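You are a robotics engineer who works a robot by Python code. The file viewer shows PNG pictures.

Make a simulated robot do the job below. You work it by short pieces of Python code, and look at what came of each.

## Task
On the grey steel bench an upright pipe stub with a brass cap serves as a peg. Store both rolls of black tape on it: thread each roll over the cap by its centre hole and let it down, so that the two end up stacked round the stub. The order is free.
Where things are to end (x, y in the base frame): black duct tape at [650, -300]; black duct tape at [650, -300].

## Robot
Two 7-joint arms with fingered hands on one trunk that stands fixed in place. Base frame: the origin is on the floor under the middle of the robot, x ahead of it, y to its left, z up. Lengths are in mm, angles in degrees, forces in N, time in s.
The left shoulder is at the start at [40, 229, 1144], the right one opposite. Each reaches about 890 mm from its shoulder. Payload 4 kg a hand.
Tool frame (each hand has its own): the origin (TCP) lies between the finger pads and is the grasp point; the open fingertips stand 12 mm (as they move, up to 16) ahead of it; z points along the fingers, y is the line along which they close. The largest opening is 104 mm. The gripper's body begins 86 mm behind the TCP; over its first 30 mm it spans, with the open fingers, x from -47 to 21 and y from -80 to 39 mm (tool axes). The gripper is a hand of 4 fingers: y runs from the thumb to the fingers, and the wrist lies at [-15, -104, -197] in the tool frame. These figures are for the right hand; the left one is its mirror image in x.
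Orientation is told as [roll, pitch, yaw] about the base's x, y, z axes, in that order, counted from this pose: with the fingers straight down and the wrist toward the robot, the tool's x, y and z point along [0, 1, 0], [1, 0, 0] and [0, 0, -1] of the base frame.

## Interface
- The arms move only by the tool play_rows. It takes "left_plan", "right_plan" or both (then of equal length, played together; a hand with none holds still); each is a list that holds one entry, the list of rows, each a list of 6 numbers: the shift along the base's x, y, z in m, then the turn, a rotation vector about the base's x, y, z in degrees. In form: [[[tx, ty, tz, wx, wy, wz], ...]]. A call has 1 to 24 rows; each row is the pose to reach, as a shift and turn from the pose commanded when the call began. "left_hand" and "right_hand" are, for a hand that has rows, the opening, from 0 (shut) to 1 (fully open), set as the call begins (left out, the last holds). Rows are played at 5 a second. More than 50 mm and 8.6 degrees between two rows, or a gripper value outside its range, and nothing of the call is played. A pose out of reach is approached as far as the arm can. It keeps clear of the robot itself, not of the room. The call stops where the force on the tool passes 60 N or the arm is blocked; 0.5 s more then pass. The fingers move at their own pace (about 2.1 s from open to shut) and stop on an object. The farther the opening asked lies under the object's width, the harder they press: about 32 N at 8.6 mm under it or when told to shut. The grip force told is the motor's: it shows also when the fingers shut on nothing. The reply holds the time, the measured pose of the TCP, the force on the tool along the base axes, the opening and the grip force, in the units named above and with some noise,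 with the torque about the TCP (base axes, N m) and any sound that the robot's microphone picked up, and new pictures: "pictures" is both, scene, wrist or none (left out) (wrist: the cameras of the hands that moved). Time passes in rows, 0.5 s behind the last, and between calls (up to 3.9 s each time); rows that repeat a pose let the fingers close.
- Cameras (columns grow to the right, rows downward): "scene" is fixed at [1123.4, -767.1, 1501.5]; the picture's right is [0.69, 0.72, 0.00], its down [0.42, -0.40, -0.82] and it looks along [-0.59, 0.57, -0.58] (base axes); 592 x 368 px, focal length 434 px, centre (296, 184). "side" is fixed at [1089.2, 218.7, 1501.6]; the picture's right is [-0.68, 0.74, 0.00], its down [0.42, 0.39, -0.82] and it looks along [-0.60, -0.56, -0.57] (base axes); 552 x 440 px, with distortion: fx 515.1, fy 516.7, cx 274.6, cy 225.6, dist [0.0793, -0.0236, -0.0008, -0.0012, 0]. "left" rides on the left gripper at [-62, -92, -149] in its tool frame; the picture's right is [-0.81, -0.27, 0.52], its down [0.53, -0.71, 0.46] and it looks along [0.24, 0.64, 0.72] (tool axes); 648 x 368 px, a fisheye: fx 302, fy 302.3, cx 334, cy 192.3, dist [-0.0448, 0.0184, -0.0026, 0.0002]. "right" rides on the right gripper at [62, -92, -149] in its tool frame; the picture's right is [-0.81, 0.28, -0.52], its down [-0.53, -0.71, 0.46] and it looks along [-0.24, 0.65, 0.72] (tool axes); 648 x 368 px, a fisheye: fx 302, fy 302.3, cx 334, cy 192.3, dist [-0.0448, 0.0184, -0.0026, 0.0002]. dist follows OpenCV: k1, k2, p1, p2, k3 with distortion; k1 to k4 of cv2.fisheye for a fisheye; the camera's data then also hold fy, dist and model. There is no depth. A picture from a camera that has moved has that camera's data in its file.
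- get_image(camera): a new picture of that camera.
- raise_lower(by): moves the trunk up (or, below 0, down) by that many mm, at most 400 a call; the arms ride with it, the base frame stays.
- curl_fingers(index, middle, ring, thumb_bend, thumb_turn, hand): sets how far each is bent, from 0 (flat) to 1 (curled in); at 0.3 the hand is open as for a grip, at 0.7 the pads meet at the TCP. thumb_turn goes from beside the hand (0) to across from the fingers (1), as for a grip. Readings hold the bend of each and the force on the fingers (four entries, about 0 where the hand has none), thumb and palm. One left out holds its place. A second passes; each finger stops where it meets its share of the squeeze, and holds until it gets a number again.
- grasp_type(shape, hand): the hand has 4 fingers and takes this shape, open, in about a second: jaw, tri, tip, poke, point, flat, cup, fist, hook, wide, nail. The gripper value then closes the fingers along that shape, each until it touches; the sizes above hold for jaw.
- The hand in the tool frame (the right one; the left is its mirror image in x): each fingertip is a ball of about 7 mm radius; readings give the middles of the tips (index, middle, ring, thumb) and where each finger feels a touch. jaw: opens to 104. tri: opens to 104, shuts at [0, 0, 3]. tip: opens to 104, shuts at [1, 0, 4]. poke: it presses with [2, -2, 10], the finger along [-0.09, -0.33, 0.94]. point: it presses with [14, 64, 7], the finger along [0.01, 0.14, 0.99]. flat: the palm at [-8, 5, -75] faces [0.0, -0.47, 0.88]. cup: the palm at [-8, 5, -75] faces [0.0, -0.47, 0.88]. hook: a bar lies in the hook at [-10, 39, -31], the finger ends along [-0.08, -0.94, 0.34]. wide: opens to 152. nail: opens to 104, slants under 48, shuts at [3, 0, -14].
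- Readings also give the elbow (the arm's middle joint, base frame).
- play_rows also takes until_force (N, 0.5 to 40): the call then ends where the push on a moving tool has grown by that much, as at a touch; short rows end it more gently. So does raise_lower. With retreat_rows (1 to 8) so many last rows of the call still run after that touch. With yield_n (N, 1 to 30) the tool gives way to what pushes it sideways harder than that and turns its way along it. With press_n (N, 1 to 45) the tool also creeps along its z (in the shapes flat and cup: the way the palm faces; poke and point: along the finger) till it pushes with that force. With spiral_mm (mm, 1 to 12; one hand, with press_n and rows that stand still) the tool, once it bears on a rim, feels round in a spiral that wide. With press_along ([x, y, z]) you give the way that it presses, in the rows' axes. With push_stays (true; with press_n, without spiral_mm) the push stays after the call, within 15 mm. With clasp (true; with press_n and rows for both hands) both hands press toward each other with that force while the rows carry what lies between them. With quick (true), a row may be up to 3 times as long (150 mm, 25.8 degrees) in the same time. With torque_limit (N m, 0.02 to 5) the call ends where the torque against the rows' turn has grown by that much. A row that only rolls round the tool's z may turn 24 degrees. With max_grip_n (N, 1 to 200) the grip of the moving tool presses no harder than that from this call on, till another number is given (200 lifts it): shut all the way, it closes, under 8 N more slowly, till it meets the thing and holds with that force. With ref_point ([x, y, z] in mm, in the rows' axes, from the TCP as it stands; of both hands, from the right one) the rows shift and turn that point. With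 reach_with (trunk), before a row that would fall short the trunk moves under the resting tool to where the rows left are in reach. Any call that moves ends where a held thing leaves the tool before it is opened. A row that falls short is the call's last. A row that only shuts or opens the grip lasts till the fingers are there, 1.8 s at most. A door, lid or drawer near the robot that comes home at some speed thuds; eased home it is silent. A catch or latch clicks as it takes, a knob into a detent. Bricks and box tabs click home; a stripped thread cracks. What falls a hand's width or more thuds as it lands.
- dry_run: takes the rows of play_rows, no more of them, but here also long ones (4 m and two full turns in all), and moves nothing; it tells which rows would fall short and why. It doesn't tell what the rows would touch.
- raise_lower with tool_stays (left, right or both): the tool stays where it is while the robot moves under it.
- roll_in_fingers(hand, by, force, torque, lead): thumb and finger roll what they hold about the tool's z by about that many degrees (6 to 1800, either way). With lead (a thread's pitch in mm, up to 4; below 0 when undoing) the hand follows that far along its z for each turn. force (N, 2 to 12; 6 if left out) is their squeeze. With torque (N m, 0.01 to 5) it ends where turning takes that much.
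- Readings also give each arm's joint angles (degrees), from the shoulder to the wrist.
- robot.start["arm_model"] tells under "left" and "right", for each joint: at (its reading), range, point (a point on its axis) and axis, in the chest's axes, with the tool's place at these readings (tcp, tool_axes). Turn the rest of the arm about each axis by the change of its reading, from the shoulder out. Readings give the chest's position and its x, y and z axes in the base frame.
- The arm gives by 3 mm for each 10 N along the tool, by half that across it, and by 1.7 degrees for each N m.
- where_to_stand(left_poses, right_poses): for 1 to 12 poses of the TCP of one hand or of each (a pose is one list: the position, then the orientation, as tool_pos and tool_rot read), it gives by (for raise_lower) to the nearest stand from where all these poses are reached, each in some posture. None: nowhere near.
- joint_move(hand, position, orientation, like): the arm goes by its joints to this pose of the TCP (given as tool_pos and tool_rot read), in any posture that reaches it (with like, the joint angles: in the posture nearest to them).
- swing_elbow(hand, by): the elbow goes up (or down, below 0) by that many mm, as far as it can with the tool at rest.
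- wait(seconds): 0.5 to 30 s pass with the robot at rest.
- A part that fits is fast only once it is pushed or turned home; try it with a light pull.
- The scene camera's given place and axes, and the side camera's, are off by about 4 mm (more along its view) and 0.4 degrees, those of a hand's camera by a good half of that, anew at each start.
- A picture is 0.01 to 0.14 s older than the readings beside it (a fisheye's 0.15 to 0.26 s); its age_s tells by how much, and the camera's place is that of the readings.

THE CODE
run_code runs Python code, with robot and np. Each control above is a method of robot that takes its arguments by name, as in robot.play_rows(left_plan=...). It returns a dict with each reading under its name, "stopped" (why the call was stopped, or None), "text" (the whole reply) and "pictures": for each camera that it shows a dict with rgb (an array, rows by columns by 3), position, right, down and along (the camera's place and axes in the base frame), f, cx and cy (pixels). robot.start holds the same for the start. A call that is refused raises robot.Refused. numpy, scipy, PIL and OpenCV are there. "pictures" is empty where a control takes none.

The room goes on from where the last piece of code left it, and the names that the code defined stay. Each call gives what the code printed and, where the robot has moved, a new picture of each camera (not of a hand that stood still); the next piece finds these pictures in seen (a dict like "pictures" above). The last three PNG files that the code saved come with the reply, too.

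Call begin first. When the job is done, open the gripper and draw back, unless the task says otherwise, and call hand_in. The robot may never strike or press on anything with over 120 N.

Request:
begin()

```text
The code runs in /workdir/runs/start0.
time: 0.0
left_tool_pos: [626.3, 4.7, 1199.8]
left_tool_rot: [0.1, 0.0, 0.1]
left_ft_force: [-1.0, -0.5, 0.5]
left_ft_torque: [-0.01, 0.05, 0.04]
left_gripper_width: 103.7
left_grip_force: 0.0
left_shape: jaw
left_bend: [0.3, 0.3, 0.3, 0.3, 0.97]
left_finger forces: [0.0, 0.0, 0.0, 0.0, 0.0, 0.0]
left_fingertips: [[-6.4, 57.7, 2.8], [10.2, 58.9, 4.4], [28.4, 60.4, 0.4], [-0.6, -59.0, 2.5]]
left_joint angles: [101.0, 7.3, -58.6, 71.4, 54.8, -104.7, 52.0]
left_elbow: [375.8, 249.0, 1228.3]
right_tool_pos: [458.6, -425.5, 1192.4]
right_tool_rot: [-0.2, 0.2, 0.0]
right_ft_force: [-0.3, -0.1, 0.1]
right_ft_torque: [0.0, 0.02, -0.01]
right_gripper_width: 103.7
right_grip_force: 0.1
right_shape: jaw
right_bend: [0.3, 0.3, 0.3, 0.3, 0.97]
right_finger forces: [0.0, 0.0, 0.1, 0.1, 0.1, 0.1]
right_fingertips: [[6.1, 58.5, 3.3], [-11.1, 58.3, 3.9], [-28.2, 59.1, -0.2], [0.1, -59.0, 1.8]]
right_joint angles: [74.7, 66.7, -20.4, 107.2, 76.7, -113.0, 25.8]
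right_elbow: [186.0, -540.7, 1135.3]
trunk travel left (down, up): [-350.0, 157.0]
chest position: [16.3, -0.1, 1144.3]
chest axes: [[0.9999, 0.0, -0.0136], [0.0, 1.0, 0.0], [0.0136, 0.0, 0.9999]]
at 0 s; pictures: scene, right, left, side
```

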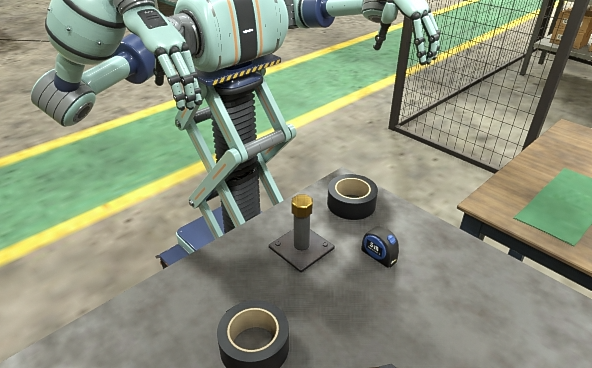

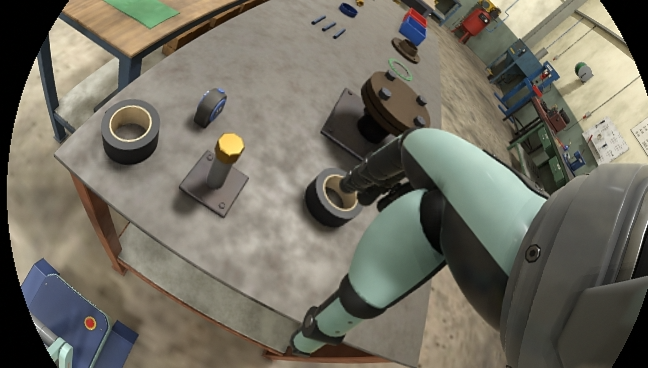

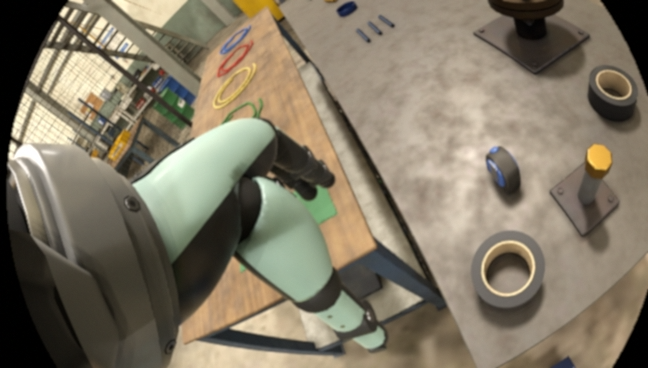

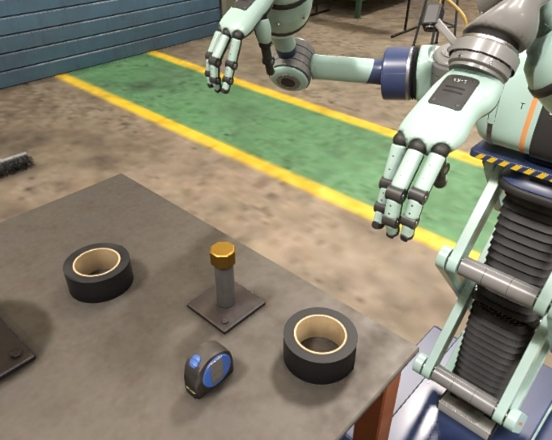

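```python
import cv2, json
from PIL import Image
S=robot.start
print([k for k in S.keys()])
for k,p in S['pictures'].items():
    print(k,{a:(b if a!='rgb' else b.shape) for a,b in p.items()})
print(S['arm_model'])
def save(p,name,box=None,s=3):
    im=p['rgb']
    if box is not None:
        im=im[box[1]:box[3],box[0]:box[2]]
    im=cv2.resize(np.ascontiguousarray(im).astype(np.uint8),None,fx=s,fy=s,interpolation=cv2.INTER_CUBIC)
    Image.fromarray(im).save(name)
P0=S['pictures']
save(P0['scene'],'a.png',(200,160,420,368),5)
save(P0['side'],'b.png',(50,220,380,410),4)
save(P0['right'],'c.png',(80,80,400,250),4)
```

```text
['stopped', 'text', 'time', 'left_tool_pos', 'left_tool_rot', 'left_ft_force', 'left_ft_torque', 'left_gripper_width', 'left_grip_force', 'left_shape', 'left_bend', 'left_finger forces', 'left_fingertips', 'left_joint angles', 'left_elbow', 'right_tool_pos', 'right_tool_rot', 'right_ft_force', 'right_ft_torque', 'right_gripper_width', 'right_grip_force', 'right_shape', 'right_bend', 'right_finger forces', 'right_fingertips', 'right_joint angles', 'right_elbow', 'trunk travel left (down, up)', 'chest position', 'chest axes', 'pictures', 'arm_model']
scene {'position': array([1123.4, -767.1, 1501.5]), 'right': array([0.6933, 0.7207, 0.    ]), 'down': array([ 0.4168, -0.4009, -0.8158]), 'along': array([-0.588 ,  0.5656, -0.5783]), 'f': 434.0, 'cx': 296.0, 'cy': 184.0, 'age_s': 0.038, 'rgb': (368, 592, 3)}
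right {'position': array([ 367.2, -361.8, 1341.6]), 'right': array([ 0.2778, -0.8082,  0.5193]), 'down': array([-0.7136, -0.5354, -0.4517]), 'along': array([ 0.643 , -0.2451, -0.7255]), 'f': 302.0, 'cx': 334.0, 'cy': 192.3, 'fy': 302.3, 'dist': array([-0.0448,  0.0184, -0.0026,  0.0002]), 'model': 'fisheye', 'age_s': 0.161, 'rgb': (368, 648, 3)}
left {'position': array([ 535.2,  -58.2, 1348. ]), 'right': array([-0.2731, -0.8102, -0.5186]), 'down': array([-0.7143,  0.5319, -0.4549]), 'along': array([ 0.6444,  0.2462, -0.724 ]), 'f': 302.0, 'cx': 334.0, 'cy': 192.3, 'fy': 302.3, 'dist': array([-0.0448,  0.0184, -0.0026,  0.0002]), 'model': 'fisheye', 'age_s': 0.22, 'rgb': (368, 648, 3)}
side {'position': array([1089.2,  218.7, 1501.6]), 'right': array([-0.6778,  0.7353,  0.    ]), 'down': array([ 0.4204,  0.3876, -0.8204]), 'along': array([-0.6032, -0.556 , -0.5718]), 'f': 515.1, 'cx': 274.6, 'cy': 225.6, 'fy': 516.7, 'dist': array([ 0.0793, -0.0236, -0.0008, -0.0012,  0.    ]), 'model': 'radial', 'age_s': 0.029, 'rgb': (440, 552, 3)}
{'left': {'at': [101.01, 7.29, -58.62, 71.42, 54.82, -104.7, 52.0], 'range': [[-66.0, 170.0], [-23.0, 147.0], [-147.0, 147.0], [2.0, 144.0], [-164.0, 164.0], [-115.0, 115.0], [-172.0, 172.0]], 'point': [[24.4, 158.0, 0.7], [24.4, 228.9, 0.7], [124.8, 242.1, 21.6], [358.9, 246.9, 86.7], [418.1, 181.8, 144.8], [484.4, 18.3, 266.8], [518.7, 18.4, 223.8]], 'axis': [[0.0, -1.0, 0.0], [-0.2044, 0.0, 0.9789], [-0.971, -0.1269, -0.2027], [0.2392, -0.5165, -0.8222], [-0.309, 0.7623, -0.5688], [-0.6146, -0.6164, -0.4923], [-0.6237, -0.0024, 0.7817]], 'slides': [False, False, False, False, False, False, False], 'tcp': [594.3, 3.8, 72.5], 'tool_axes': [[-0.0022, 1.0, 0.0013], [0.9996, 0.0022, 0.0276], [0.0276, 0.0014, -0.9996]]}, 'right': {'at': [74.73,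 66.73, -20.42, 107.22, 76.75, -112.97, 25.79], 'range': [[-66.0, 170.0], [-23.0, 147.0], [-147.0, 147.0], [2.0, 144.0], [-164.0, 164.0], [-115.0, 115.0], [-172.0, 172.0]], 'point': [[24.4, -157.9, 0.7], [24.4, -228.9, 0.7], [63.9, -323.8, -9.5], [172.8, -541.2, -8.2], [229.9, -525.9, 79.1], [317.2, -439.3, 254.9], [351.4, -439.4, 211.8]], 'axis': [[0.0, -1.0, 0.0], [-0.2502, 0.0, -0.9682], [0.3825, -0.9187, -0.0988], [-0.7463, -0.3702, 0.5532], [0.4071, 0.4036, 0.8194], [0.3415, -0.8993, 0.2733], [0.6211, -0.0023, -0.7837]], 'slides': [False, False, False, False, False, False, False], 'tcp': [426.4, -424.9, 60.2], 'tool_axes': [[-0.0006, 1.0, -0.0034], [0.9997, 0.0006, 0.0244], [0.0244, -0.0033, -0.9997]]}}
at 0 s; pictures: a.png, b.png, c.png
```

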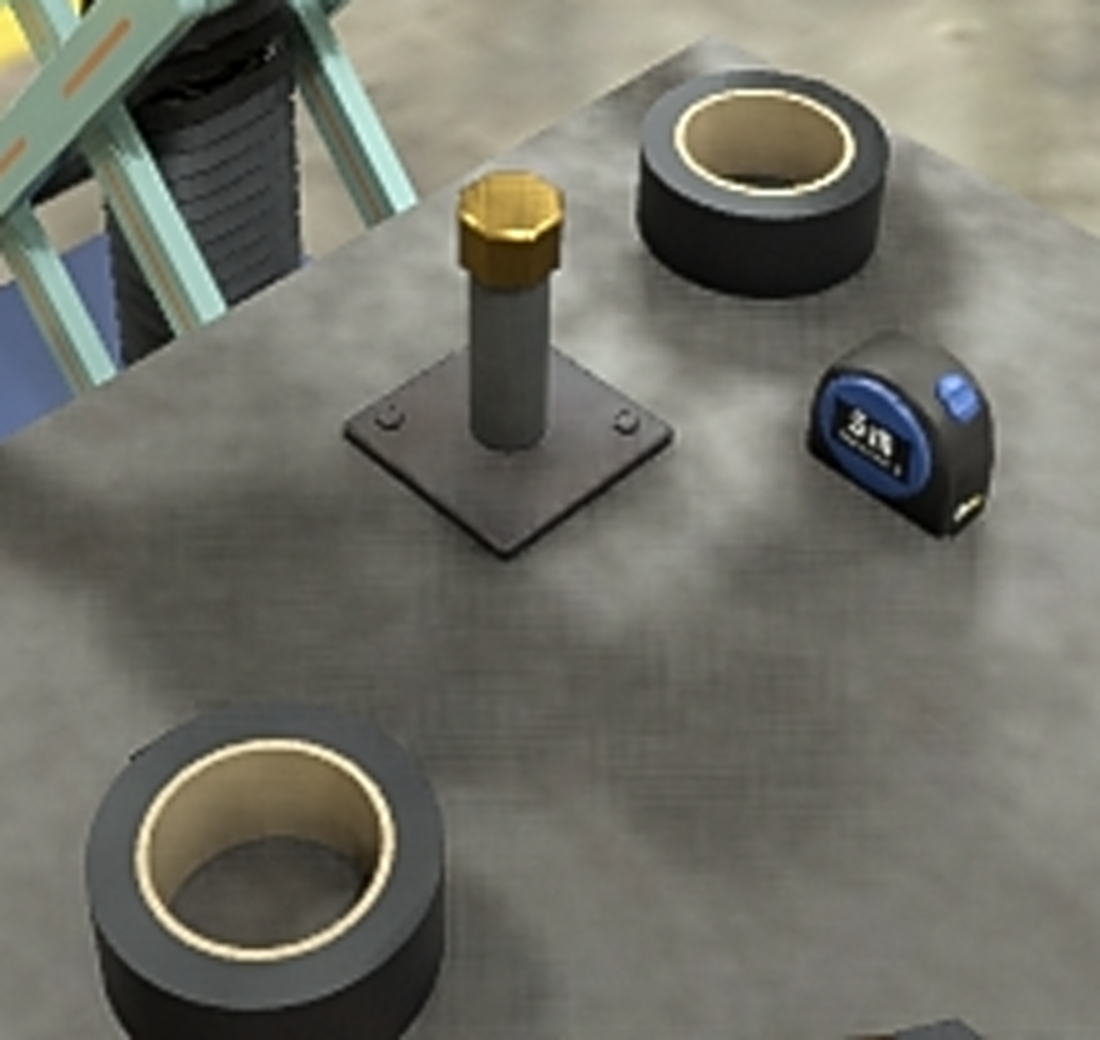

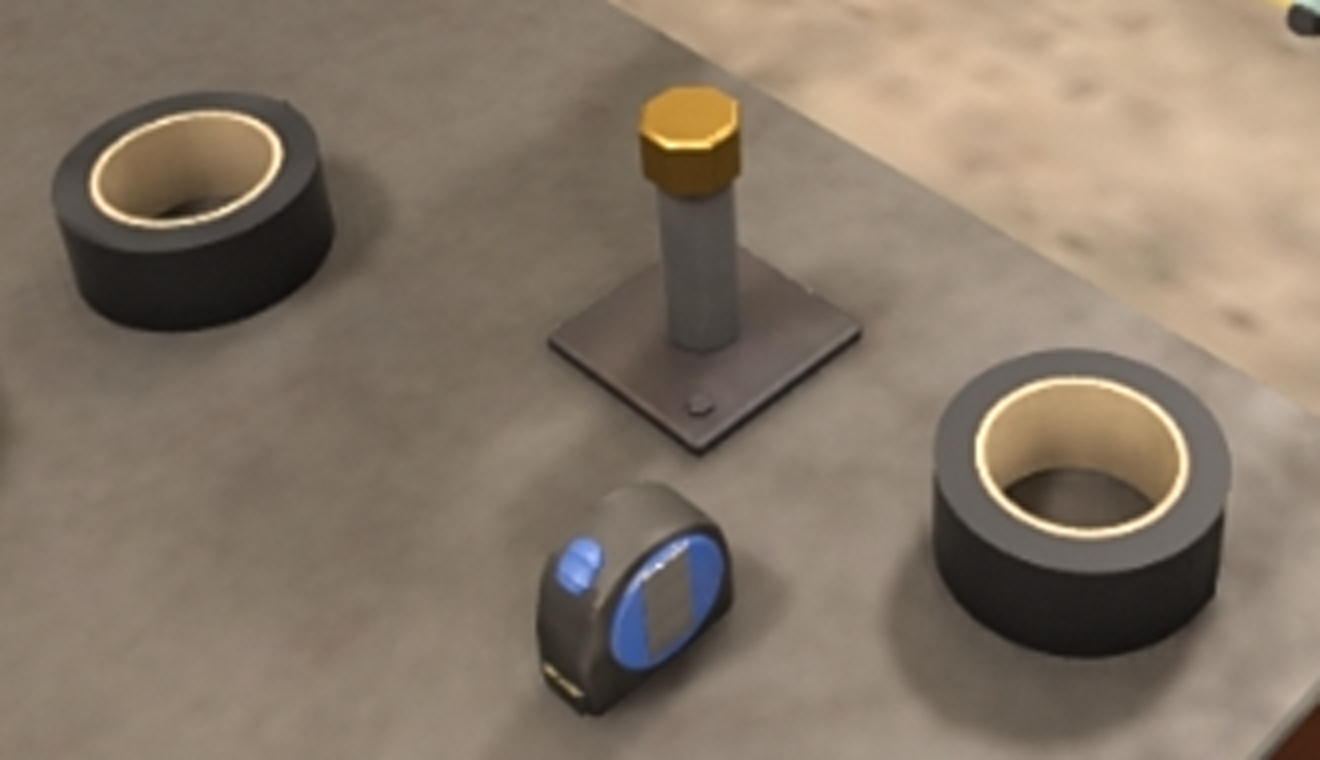

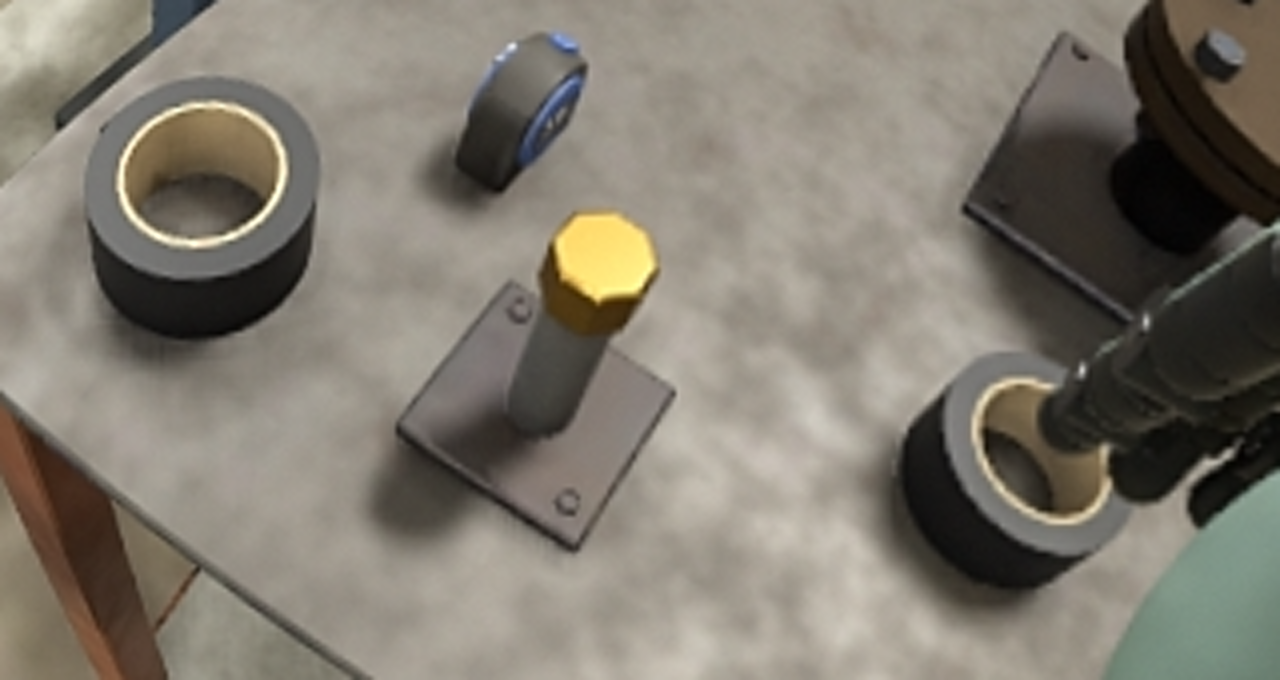

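```python
from scipy.optimize import least_squares
from scipy.spatial.transform import Rotation as Rot
np.set_printoptions(precision=1,suppress=True,linewidth=160)
def Kd(p):
    K=np.array([[p['f'],0,p['cx']],[0,p.get('fy',p['f']),p['cy']],[0,0,1.]])
    return K,np.array(p.get('dist',np.zeros(5)),float)
def Rc(p):
    R=np.array([p['right'],p['down'],p['along']],float)
    u,s,vt=np.linalg.svd(R); return u@vt
def proj(p,X):
    X=np.atleast_2d(np.array(X,float)); c=(X-p['position'])@Rc(p).T
    K,d=Kd(p)
    if p.get('model')=='fisheye':
        r=np.hypot(c[:,0],c[:,1])+1e-12; th=np.arctan2(r,c[:,2])
        td=th*(1+d[0]*th**2+d[1]*th**4+d[2]*th**6+d[3]*th**8)
        return np.c_[K[0,0]*td*c[:,0]/r+K[0,2],K[1,1]*td*c[:,1]/r+K[1,2]]
    return cv2.projectPoints(c.reshape(-1,1,3),np.zeros(3),np.zeros(3),K,d)[0].reshape(-1,2)
def ray(p,uv):
    K,d=Kd(p); uv=np.array(uv,float)
    if p.get('model')=='fisheye':
        x=(uv[0]-K[0,2])/K[0,0]; y=(uv[1]-K[1,2])/K[1,1]; td=np.hypot(x,y)+1e-12; th=td
        for i in range(30): th=td/(1+d[0]*th**2+d[1]*th**4+d[2]*th**6+d[3]*th**8)
        v=np.array([np.sin(th)*x/td,np.sin(th)*y/td,np.cos(th)])
    else:
        n=cv2.undistortPoints(uv.reshape(1,1,2),K,d).ravel(); v=np.array([n[0],n[1],1])
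    v=Rc(p).T@v; return v/np.linalg.norm(v)
def tri(obs):
    A=np.zeros((3,3));b=np.zeros(3)
    for p,uv in obs:
        v=ray(p,uv); M=np.eye(3)-np.outer(v,v); A+=M;b+=M@p['position']
    X=np.linalg.solve(A,b)
    return X,[np.round(proj(p,X)[0]-uv,1) for p,uv in obs]
def onz(p,uv,z):
    v=ray(p,uv); return p['position']+v*(z-p['position'][2])/v[2]
def px(u,v,box,s): return np.array([(u+.5)/s-.5+box[0],(v+.5)/s-.5+box[1]])
a=lambda u,v:(P0['scene'],px(u,v,(200,160),5))
b=lambda u,v:(P0['side'],px(u,v,(50,220),4))
c=lambda u,v:(P0['right'],px(u,v,(80,80),4))
print('cap',tri([a(511,205),b(690,117),c(604,255)]))
print('rollA',tri([a(764,141),b(1082,456),c(203,174)]))
print('rollB',tri([a(265,849),b(186,168),c(1043,450)]))
print('corner1',tri([a(506,553),b(549,342),c(675,392)]))
print('corner2',tri([a(673,433),b(699,446),c(512,282)]))
print('corner3',tri([a(345,429),c(576,545)]))
print('corner4',tri([b(861,328),c(397,428)]))
print('bolt',tri([a(626,418),b(699,403),c(518,307)]))
```

```text
cap (array([ 651.4, -300.1,  987.5]), [array([-1. ,  1.7]), array([ 0.8, -0.9]), array([-0.5, -2.1])])
rollA (array([ 626.9, -110.5,  908.3]), [array([-0.8,  2.1]), array([ 0.4, -1.4]), array([-1.1, -2.3])])
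rollB (array([ 763.9, -519.5,  907.8]), [array([-0.8,  1.6]), array([ 1.2, -0.6]), array([-0.2, -1.2])])
corner1 (array([ 700.3, -348.4,  867.3]), [array([-0.5,  2. ]), array([ 0.7, -1.6]), array([-1. , -1.5])])
corner2 (array([ 700.3, -252. ,  869.1]), [array([-0.9,  1.6]), array([ 0.5, -1. ]), array([-0.8, -1.6])])
corner3 (array([ 601.9, -348.4,  870.6]), [array([-1.2,  0.5]), array([-0.7, -1.3])])
corner4 (array([ 602.4, -254. ,  863.9]), [array([-0.2, -0. ]), array([-0.2,  0. ])])
bolt (array([ 686.3, -264.6,  875.6]), [array([-0.4,  1.8]), array([ 1.3, -1.3]), array([-0.3, -1.5])])
at 0 s; pictures: none, as the robot has not moved
```

```python
pts={'cap':[a(511,205),b(690,117),c(604,255)],
'A':[a(764,141),b(1082,456),c(203,174)],
'B':[a(265,849),b(186,168),c(1043,450)],
'c1':[a(506,553),b(549,342),c(675,392)],
'c2':[a(673,433),b(699,446),c(512,282)],
'c3':[a(345,429),c(576,545)],
'c4':[b(861,328),c(397,428)],
'bolt':[a(626,418),b(699,403),c(518,307)],
'bolt2':[a(389,413),c(567,501)]}
def adj(p,d):
    q=dict(p); R=Rot.from_rotvec(np.radians(d[3:])).as_matrix()
    q['position']=p['position']+d[:3]
    for k in('right','down','along'): q[k]=R@p[k]
    return q
names=['scene','side','right']
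def nm(p): return [n for n in names if P0[n] is p][0]
X0=np.array([tri(v)[0] for v in pts.values()])
def res(x):
    D={n:x[6*i:6*i+6] for i,n in enumerate(names)}
    C={n:adj(P0[n],D[n]) for n in names}
    X=x[18:].reshape(-1,3); r=[]
    for Xi,v in zip(X,pts.values()):
        for p,uv in v: r+=list((proj(C[nm(p)],Xi)[0]-uv)/0.4)
    for n in names:
        k=0.6 if n=='right' else 1
        r+=list(D[n][:3]/(3*k))+list(D[n][3:]/(0.3*k))
    r+=[(X[0,0]-650)/2,(X[0,1]+300)/2]
    return np.array(r)
sol=least_squares(res,np.r_[np.zeros(18),X0.ravel()])
DD={n:sol.x[6*i:6*i+6] for i,n in enumerate(names)}
print(DD); print(dict(zip(pts,sol.x[18:].reshape(-1,3))),sol.cost)
C={n:adj(P0[n],DD[n]) for n in names}
def circ(P):
    P=np.array(P)[:,:2]; s=np.linalg.lstsq(np.c_[2*P,np.ones(len(P))],(P**2).sum(1),rcond=None)[0]
    return s[:2],2*np.sqrt(s[2]+s[0]**2+s[1]**2)
zt=sol.x[18:].reshape(-1,3)[1:3,2].mean()
print('A outer side',circ([onz(C['side'],b(*u)[1],zt) for u in [(934,460),(1231,462),(1082,348),(1088,572)]]))
print('A inner side',circ([onz(C['side'],b(*u)[1],zt) for u in [(984,456),(1182,460),(1082,384),(1088,530)]]))
print('B outer scene',circ([onz(C['scene'],a(*u)[1],zt) for u in [(86,870),(445,845),(275,701),(255,1008)]]))
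print('B inner scene',circ([onz(C['scene'],a(*u)[1],zt) for u in [(150,860),(383,840),(270,750),(258,950)]]))
print('A outer scene',circ([onz(C['scene'],a(*u)[1],zt) for u in [(640,143),(890,148),(762,70),(770,218)]]))
print('B outer side',circ([onz(C['side'],b(*u)[1],zt) for u in [(52,195),(320,145),(205,92),(160,251)]]))
print('cap',circ([onz(C['side'],b(*u)[1],987) for u in [(640,120),(741,115),(690,86),(688,150)]]))
def drawc(p,ax,z,d,im,box,s,col):
    t=np.linspace(0,2*np.pi,60); X=np.c_[ax[0]+d/2*np.cos(t),ax[1]+d/2*np.sin(t),np.full(60,z)]
    for u in proj(p,X): cv2.circle(im,(int((u[0]-box[0]+.5)*s),int((u[1]-box[1]+.5)*s)),1,col,-1)
def crop(p,box,s):
    return cv2.resize(np.ascontiguousarray(p['rgb'][box[1]:box[3],box[0]:box[2]]).astype(np.uint8),None,fx=s,fy=s,interpolation=cv2.INTER_CUBIC)
XA,XB=sol.x[18:].reshape(-1,3)[1:3]
box=(50,220,380,410); im=crop(P0['side'],box,4)
for X in (XA,XB):
    drawc(C['side'],X,zt,112,im,box,4,(255,0,0));drawc(C['side'],X,zt-48,112,im,box,4,(0,255,0));drawc(C['side'],X,zt-48,76,im,box,4,(0,255,255))
Image.fromarray(im).save('a.png')
```

```text
{'scene': array([-0.3, -0.8, -1.2, -0.3, -0.3,  0.1]), 'side': array([-0.6, -0.2, -1.1,  0.1,  0. , -0. ]), 'right': array([-0.7,  0.8,  0.8,  0.1,  0.1,  0. ])}
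{'cap': array([ 651.3, -300.5,  983.7]), 'A': array([ 626.3, -110.3,  903.9]), 'B': array([ 764.5, -520.8,  903.9]), 'c1': array([ 700.5, -349.1,  862.8]), 'c2': array([ 700.2, -252.3,  864.8]), 'c3': array([ 603.2, -348.9,  863.3]), 'c4': array([ 602. , -252.2,  863.5]), 'bolt': array([ 686.4, -265. ,  871.2]), 'bolt2': array([ 615.1, -335.2,  871.4])} 7.245281072987482
A outer side (array([ 625.2, -111.3]), np.float64(115.63650324578478))
A inner side (array([ 625.3, -110.7]), np.float64(76.23836566728765))
B outer scene (array([ 763.6, -519.4]), np.float64(115.08873890995665))
B inner scene (array([ 764.1, -519.6]), np.float64(74.92845414773693))
A outer scene (array([ 625.7, -109.1]), np.float64(116.29776101454752))
B outer side (array([ 763.1, -521. ]), np.float64(115.209867921417))
cap (array([ 653.9, -297.4]), np.float64(41.94615529316424))
at 0 s; pictures: a.png
```

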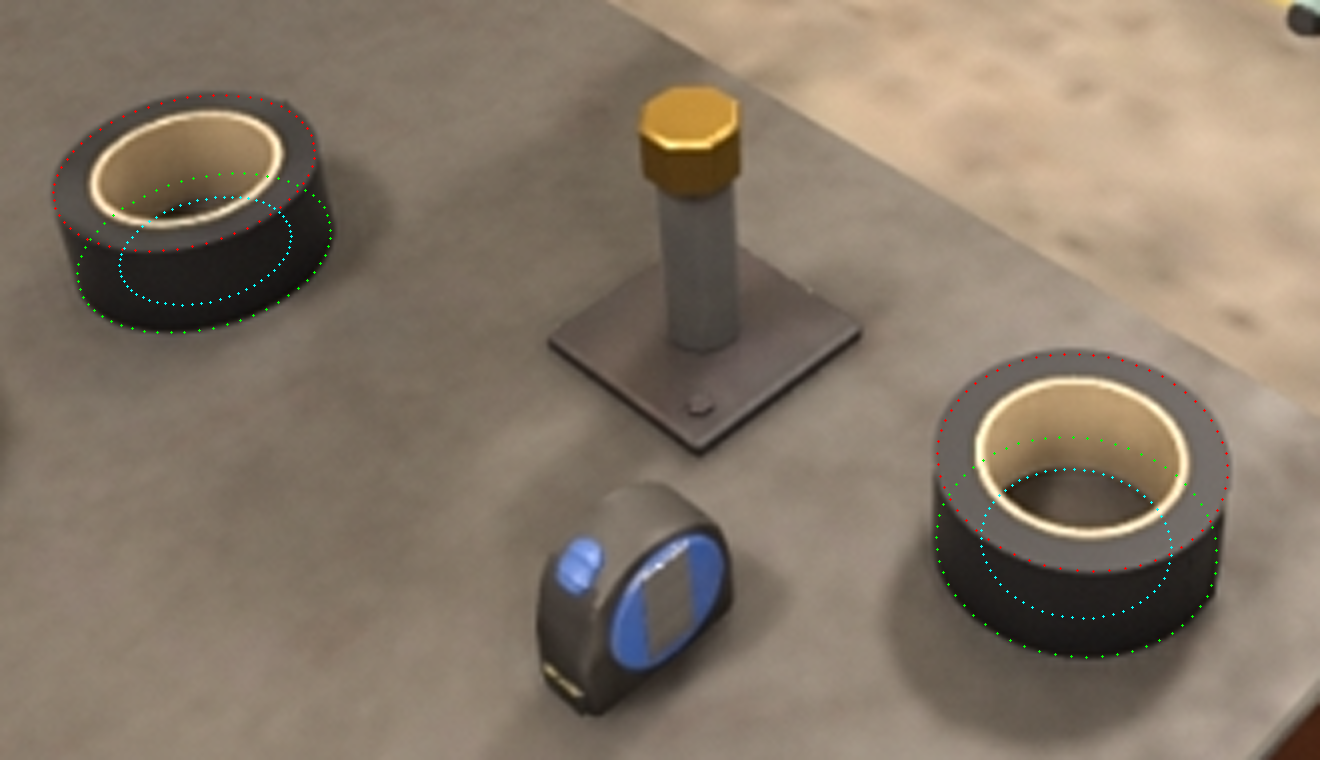

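```python
R0=np.array([[0,1,0],[1,0,0],[0,0,-1.]]).T
def Rm(rpy): return Rot.from_euler('xyz',rpy,degrees=True).as_matrix()@R0
print('flange plate corners',[onz(C['right'],c(*u)[1],865) for u in [(965,208),(1065,33),(1135,318)]])
print('tape measure',tri([a(958,395),b(580,565),c(562,42)])[0])
for yaw in (0,-20,-35,-50):
    o=[40,0,yaw]
    print(yaw,robot.where_to_stand(right_poses=[[764,-520,888]+o,[764,-520,1050]+o,[650,-300,1050]+o,[650,-300,900]+o])['text'])
r=robot.grasp_type(shape='wide',hand='right'); print(r['text'])
```

```text
flange plate corners [array([ 930.1, -432.6,  865. ]), array([1171. , -434.2,  865. ]), array([ 937.9, -562.1,  865. ])]
tape measure [ 800.1 -200.3  923.3]
0 by: None
-20 by: None
-35 by: None
-50 by: None
time: 0.9
left_tool_pos: [627.7, 4.9, 1198.7]
left_tool_rot: [0.1, 0.0, 0.1]
left_ft_force: [-0.5, 1.4, -0.6]
left_ft_torque: [0.03, -0.01, 0.01]
left_gripper_width: 103.7
left_grip_force: 0.0
left_shape: jaw
left_bend: [0.3, 0.3, 0.3, 0.3, 0.97]
left_finger forces: [0.1, 0.1, 0.0, 0.1, 0.1, 0.0]
left_fingertips: [[-6.4, 57.7, 2.8], [10.2, 58.9, 4.4], [28.4, 60.4, 0.4], [-0.6, -59.0, 2.5]]
left_joint angles: [100.9, 7.4, -58.6, 71.5, 54.8, -104.7, 52.0]
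left_elbow: [376.4, 246.6, 1225.2]
right_tool_pos: [458.2, -425.9, 1191.9]
right_tool_rot: [-0.3, 0.3, 0.0]
right_ft_force: [-0.2, 0.4, 0.4]
right_ft_torque: [0.0, -0.01, 0.03]
right_gripper_width: 150.9
right_grip_force: 0.1
right_shape: wide
right_bend: [0.15, 0.17, 0.14, 0.0, 1.0]
right_finger forces: [0.1, 0.1, 0.0, 0.0, 0.1, 0.0]
right_fingertips: [[6.1, 82.0, -13.7], [-11.0, 81.8, -12.8], [-28.5, 81.7, -16.4], [-1.2, -82.6, -14.5]]
right_joint angles: [74.7, 66.7, -20.4, 107.4, 76.7, -113.1, 25.9]
right_elbow: [186.0, -540.7, 1135.3]
trunk travel left (down, up): [-350.0, 157.0]
chest position: [16.3, -0.1, 1144.3]
chest axes: [[0.9999, 0.0, -0.0136], [0.0, 1.0, 0.0], [0.0136, 0.0, 0.9999]]
at 1 s; pictures: scene, right, side
```

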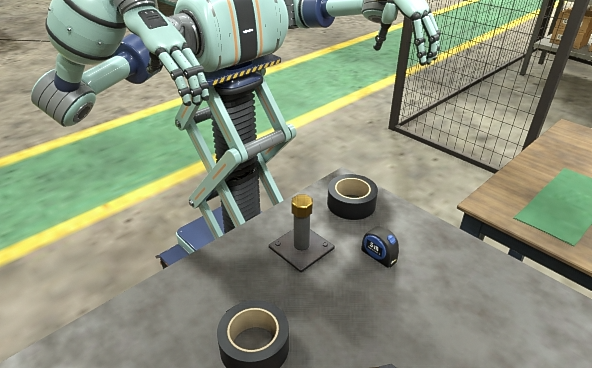

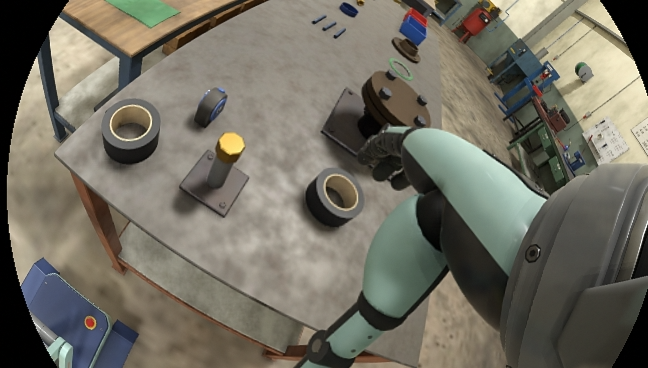

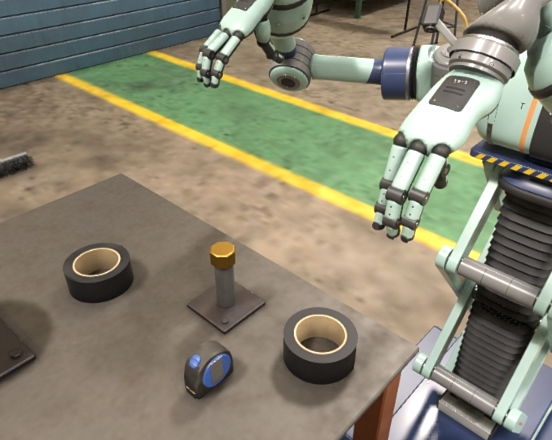

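```python
import time
t=time.time()
for roll in (0,25,40):
  for yaw in (-20,-45,-70):
    o=[roll,0,yaw]; out=[]
    for P in ([764,-520,888],[764,-520,1050],[650,-300,1050],[650,-300,900]):
        out.append(robot.where_to_stand(right_poses=[P+o])['text'])
    print(o,out)
print(time.time()-t)
```

```text
[0, 0, -20] ['by: None', 'by: None', 'by: 0.0', 'by: 0.0']
[0, 0, -45] ['by: None', 'by: None', 'by: 0.0', 'by: 0.0']
[0, 0, -70] ['by: None', 'by: None', 'by: 100.0', 'by: 0.0']
[25, 0, -20] ['by: None', 'by: None', 'by: 0.0', 'by: 0.0']
[25, 0, -45] ['by: None', 'by: None', 'by: 0.0', 'by: 0.0']
[25, 0, -70] ['by: None', 'by: None', 'by: 0.0', 'by: 0.0']
[40, 0, -20] ['by: None', 'by: None', 'by: 0.0', 'by: 0.0']
[40, 0, -45] ['by: None', 'by: None', 'by: 0.0', 'by: 0.0']
[40, 0, -70] ['by: -100.0', 'by: 0.0', 'by: 0.0', 'by: 0.0']
5.5004048347473145
at 1 s; pictures: scene, side
```

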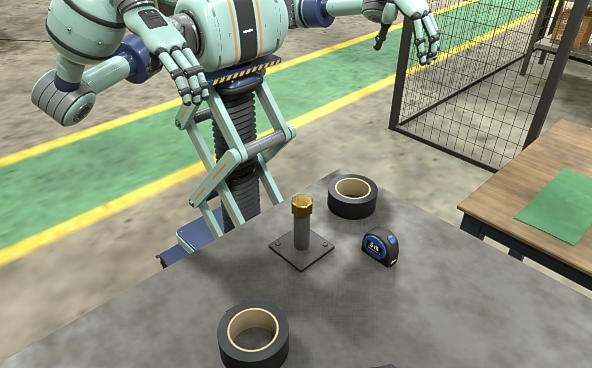

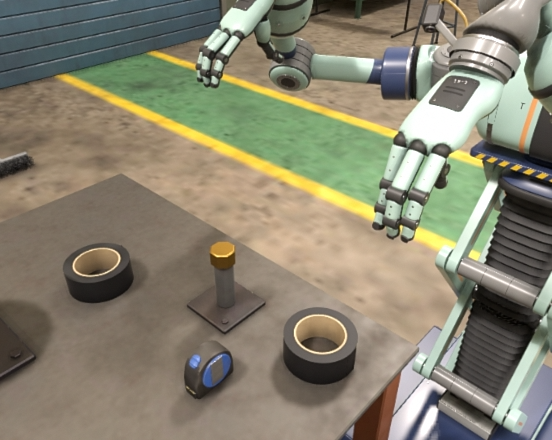

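```python
AM=S['arm_model']
def fk(q,hand='right',chest=None):
    m=AM[hand]; R=np.eye(3); t=np.zeros(3); pts=[]
    for i in range(7):
        ax=np.array(m['axis'][i]);ax/=np.linalg.norm(ax); p=np.array(m['point'][i])
        pts.append(R@p+t)
        Ri=Rot.from_rotvec(ax*np.radians(q[i]-m['at'][i])).as_matrix()
        t=t+R@(p-Ri@p); R=R@Ri
    tcp=R@np.array(m['tcp'])+t; Rt=R@np.array(m['tool_axes']).T
    cp,ca=chest
    A=np.array(ca).T
    return A@tcp+cp,A@Rt,[A@p+cp for p in pts]
ch=(np.array(S['chest position']),np.array(S['chest axes']))
print(fk(S['right_joint angles'],chest=ch))
for roll in (35,42,50):
  for yaw in (-60,-70,-80,-90):
    o=[roll,0,yaw]
    w=np.array([764,-520,888])+Rm(o)@np.array([-15,-104,-197])
    print(o,w,round(np.hypot(w[0]-40,w[1]+229)),robot.where_to_stand(right_poses=[[764,-520,888]+o,[764,-520,960]+o,[650,-300,1050]+o,[650,-300,900]+o])['text'])
```

```text
(array([ 443.6, -425.1, 1198.5]), array([[ 0.,  1.,  0.],
       [ 1., -0., -0.],
       [-0.,  0., -1.]]), [array([  40.7, -158. , 1144.7]), array([  40.7, -229. , 1144.7]), array([  80.1, -323.9, 1133.9]), array([ 189.1, -541.2, 1133.6]), array([ 247.4, -526. , 1220.1]), array([ 337.1, -439.4, 1394.8]), array([ 370.7, -439.5, 1351.2])])
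[35, 0, -60] [ 603.5 -492.6 1040.8] 622 by: -100.0
[35, 0, -70] [ 610.7 -465.1 1040.8] 618 by: 0.0
[35, 0, -80] [ 622.6 -439.3 1040.8] 619 by: 0.0
[35, 0, -90] [ 638.7 -416.  1040.8] 627 by: None
[42, 0, -60] [ 588.2 -501.4 1024.4] 612 by: 0.0
[42, 0, -70] [ 594.1 -471.2 1024.4] 605 by: -100.0
[42, 0, -80] [ 605.1 -442.4 1024.4] 604 by: -100.0
[42, 0, -90] [ 621.  -416.  1024.4] 610 by: 0.0
[50, 0, -60] [ 573.  -510.2 1003.1] 603 by: -100.0
[50, 0, -70] [ 577.6 -477.2 1003.1] 592 by: -100.0
[50, 0, -80] [ 587.8 -445.5 1003.1] 589 by: -100.0
[50, 0, -90] [ 603.4 -416.  1003.1] 594 by: -100.0
at 1 s; pictures: scene, side
```

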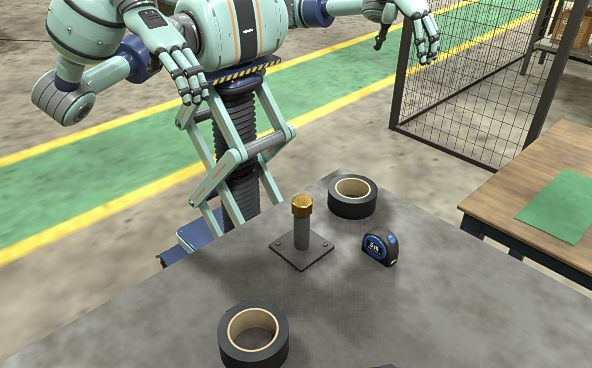

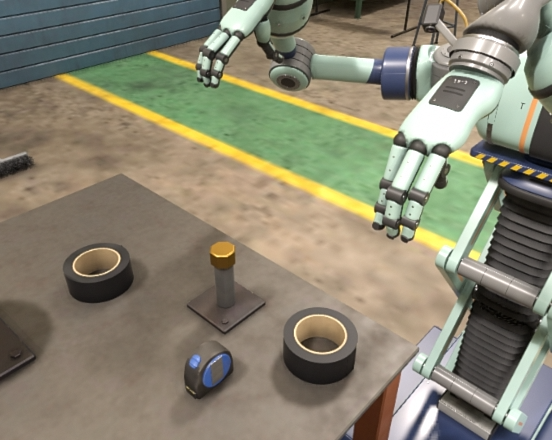

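```python
last=r
def brief(r,h='right'):
    print('t',r['time'],'stopped',r['stopped'])
    for k in ('tool_pos','tool_rot','ft_force','ft_torque','gripper_width','grip_force','finger forces','fingertips','joint angles','elbow'):
        print(' ',k,r[h+'_'+k])
    for k in r:
        if k not in S and k!='pictures': print(' ',k,r[k])
def rows_to(pos,rpy=None,h='right',step=30,astep=6,hold=0,frm=None):
    p0=np.array(last[h+'_tool_pos']); Ra=Rm(last[h+'_tool_rot'])
    d=np.array(pos,float)-p0
    w=np.zeros(3) if rpy is None else np.degrees(Rot.from_matrix(Rm(rpy)@Ra.T).as_rotvec())
    n=int(max(1,np.ceil(np.linalg.norm(d)/step),np.ceil(np.linalg.norm(w)/astep)))
    rows=[list(np.r_[d/1000*k/n,w*k/n]) for k in range(1,n+1)]
    return [[float(x) for x in q] for q in rows+[rows[-1]]*hold]
def go(pos,rpy=None,h='right',step=30,astep=6,hold=0,show=True,**kw):
    global last
    rows=rows_to(pos,rpy,h,step,astep,hold)
    last=robot.play_rows(**{h+'_plan':[rows]},**kw)
    if show: brief(last,h)
    return last
def rel(d,n=1,h='right',hold=0,show=True,**kw):
    global last
    rows=[[float(x) for x in np.r_[np.array(d,float)/1000*k/n,0,0,0]] for k in range(1,n+1)]
    last=robot.play_rows(**{h+'_plan':[rows+[rows[-1]]*hold]},**kw)
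    if show: brief(last,h)
    return last
last=robot.raise_lower(by=-100); brief(last); print(last['left_tool_pos'],last['chest position'])
O=[45,0,-72]
print(robot.dry_run(right_plan=[rows_to([750,-515,1060],O)])['text'])
```

```text
t 2.7 stopped None
  tool_pos [458.2, -424.2, 1093.8]
  tool_rot [-0.2, 0.2, 0.0]
  ft_force [-0.3, 0.3, 0.1]
  ft_torque [-0.01, 0.0, -0.02]
  gripper_width 151.8
  grip_force 0.0
  finger forces [0.0, 0.0, 0.0, 0.0, 0.0, 0.1]
  fingertips [[6.3, 81.4, -15.4], [-11.3, 83.5, -13.1], [-28.0, 84.6, -16.9], [0.2, -82.6, -14.8]]
  joint angles [74.6, 66.5, -20.2, 107.1, 76.5, -113.1, 25.7]
  elbow [191.3, -541.5, 1035.8]
[627.4, 4.4, 1101.0] [13.7, 0.1, 1045.1]
every row is in reach
right fingertips at the last pose, as now bent (base frame): [[768.0, -595.0, 1074.0], [758.0, -600.0, 1061.0], [745.0, -605.0, 1052.0], [713.0, -440.0, 1070.0]]
at 3 s; pictures: scene, right, left, side
```

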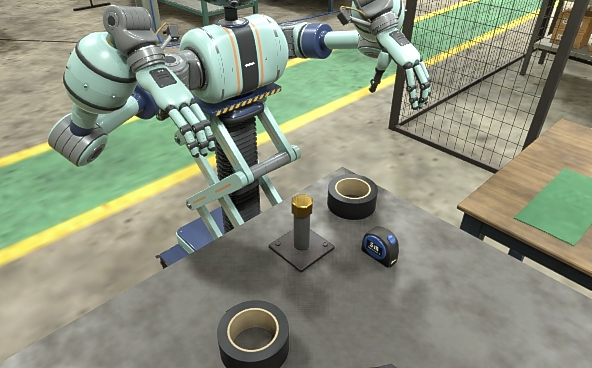

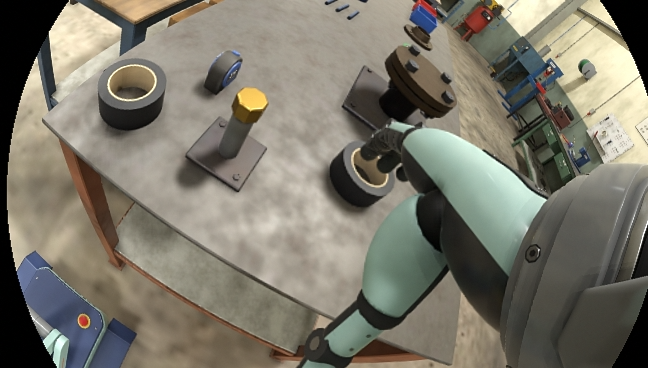

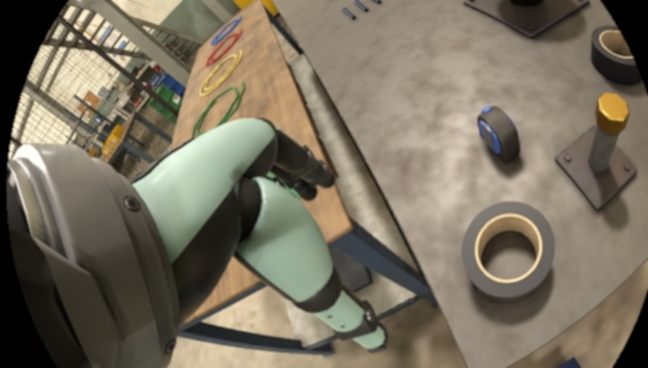

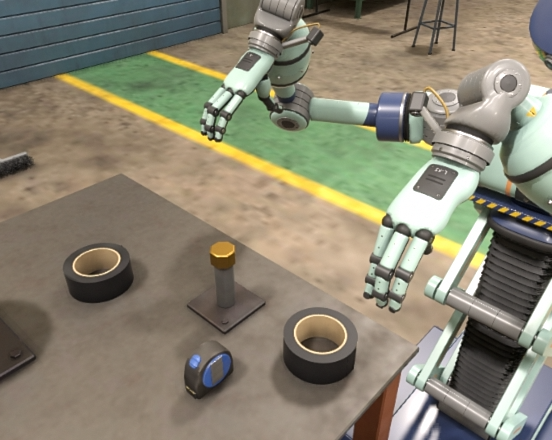

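```python
go([750,-515,1060],O,step=25,astep=5); print(last['chest position'])
```

```text
t 7.3 stopped None
  tool_pos [749.9, -515.9, 1059.6]
  tool_rot [44.7, -0.2, -72.1]
  ft_force [-0.2, 0.0, 0.0]
  ft_torque [0.01, -0.03, 0.0]
  gripper_width 151.8
  grip_force 0.0
  finger forces [0.1, 0.1, 0.0, 0.1, 0.0, 0.0]
  fingertips [[6.3, 81.4, -15.4], [-11.3, 83.5, -13.1], [-28.0, 84.6, -16.9], [0.2, -82.6, -14.8]]
  joint angles [76.5, 43.6, -30.5, 65.9, 26.4, -78.4, 84.8]
  elbow [298.1, -456.0, 1014.6]
  right joints allow a turn about the tool's z of [40.0, -100.0]
[14.5, 0.3, 1049.0]
at 7 s; pictures: scene, right, side
```

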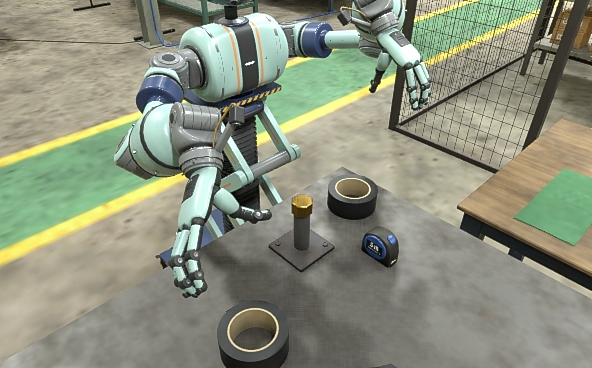

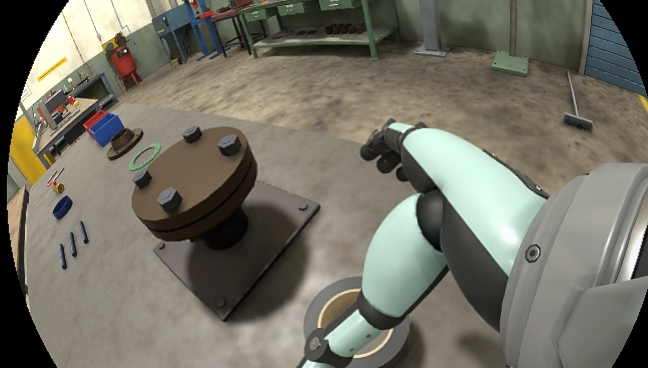

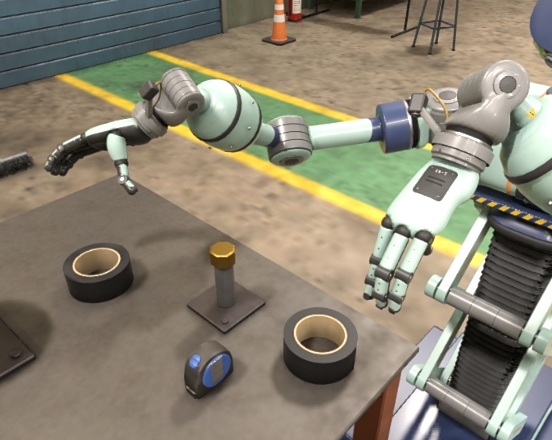

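```python
rel([0,0,0],n=5,right_hand=0.76)
p1=robot.get_image(camera='side')['pictures']['side']; p2=robot.get_image(camera='scene')['pictures']['scene']
save(p1,'a.png',(20,60,220,320),4); save(p2,'b.png',(130,120,330,368),4)
Rt=Rm(last['right_tool_rot'])
print((Rt@np.array(last['right_fingertips']).T).T)
rel([0,0,0],n=5,right_hand=1.0)
```

```text
t 9.7 stopped None
  tool_pos [749.7, -516.1, 1059.5]
  tool_rot [44.7, -0.2, -72.1]
  ft_force [-0.4, 0.0, 0.4]
  ft_torque [0.01, 0.0, 0.01]
  gripper_width 114.7
  grip_force 0.0
  finger forces [0.0, 0.0, 0.0, 0.1, 0.0, 0.0]
  fingertips [[5.8, 65.2, 0.0], [-10.7, 64.9, 1.3], [-28.2, 64.3, -3.3], [0.4, -64.8, -2.0]]
  joint angles [76.5, 43.6, -30.5, 65.9, 26.4, -78.4, 84.8]
  elbow [298.1, -456.0, 1014.6]
  left_mean force [0.02, 0.09, -0.1]
  right_mean force [-0.09, -0.01, 0.09]
  right joints allow a turn about the tool's z of [40.0, -100.0]
[[ 24.  -60.8   4.3]
 [ 13.6 -63.8  -8.2]
 [ -1.5 -68.1 -17.3]
 [-21.   61.3   1.5]]
t 11.5 stopped None
  tool_pos [749.7, -516.1, 1059.5]
  tool_rot [44.7, -0.2, -72.1]
  ft_force [1.3, -0.3, -0.3]
  ft_torque [-0.01, -0.01, -0.03]
  gripper_width 152.0
  grip_force 0.0
  finger forces [0.0, 0.0, 0.1, 0.0, 0.0, 0.1]
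  fingertips [[6.1, 82.6, -14.0], [-11.6, 83.6, -13.3], [-28.8, 83.6, -17.3], [0.1, -83.6, -14.8]]
  joint angles [76.5, 43.6, -30.5, 65.9, 26.4, -78.4, 84.8]
  elbow [298.1, -456.0, 1014.6]
  left_mean force [-0.1, -0.04, 0.1]
  right_mean force [0.03, 0.0, -0.25]
  right joints allow a turn about the tool's z of [40.0, -100.0]
at 12 s; pictures: scene, side, a.png, b.png
```

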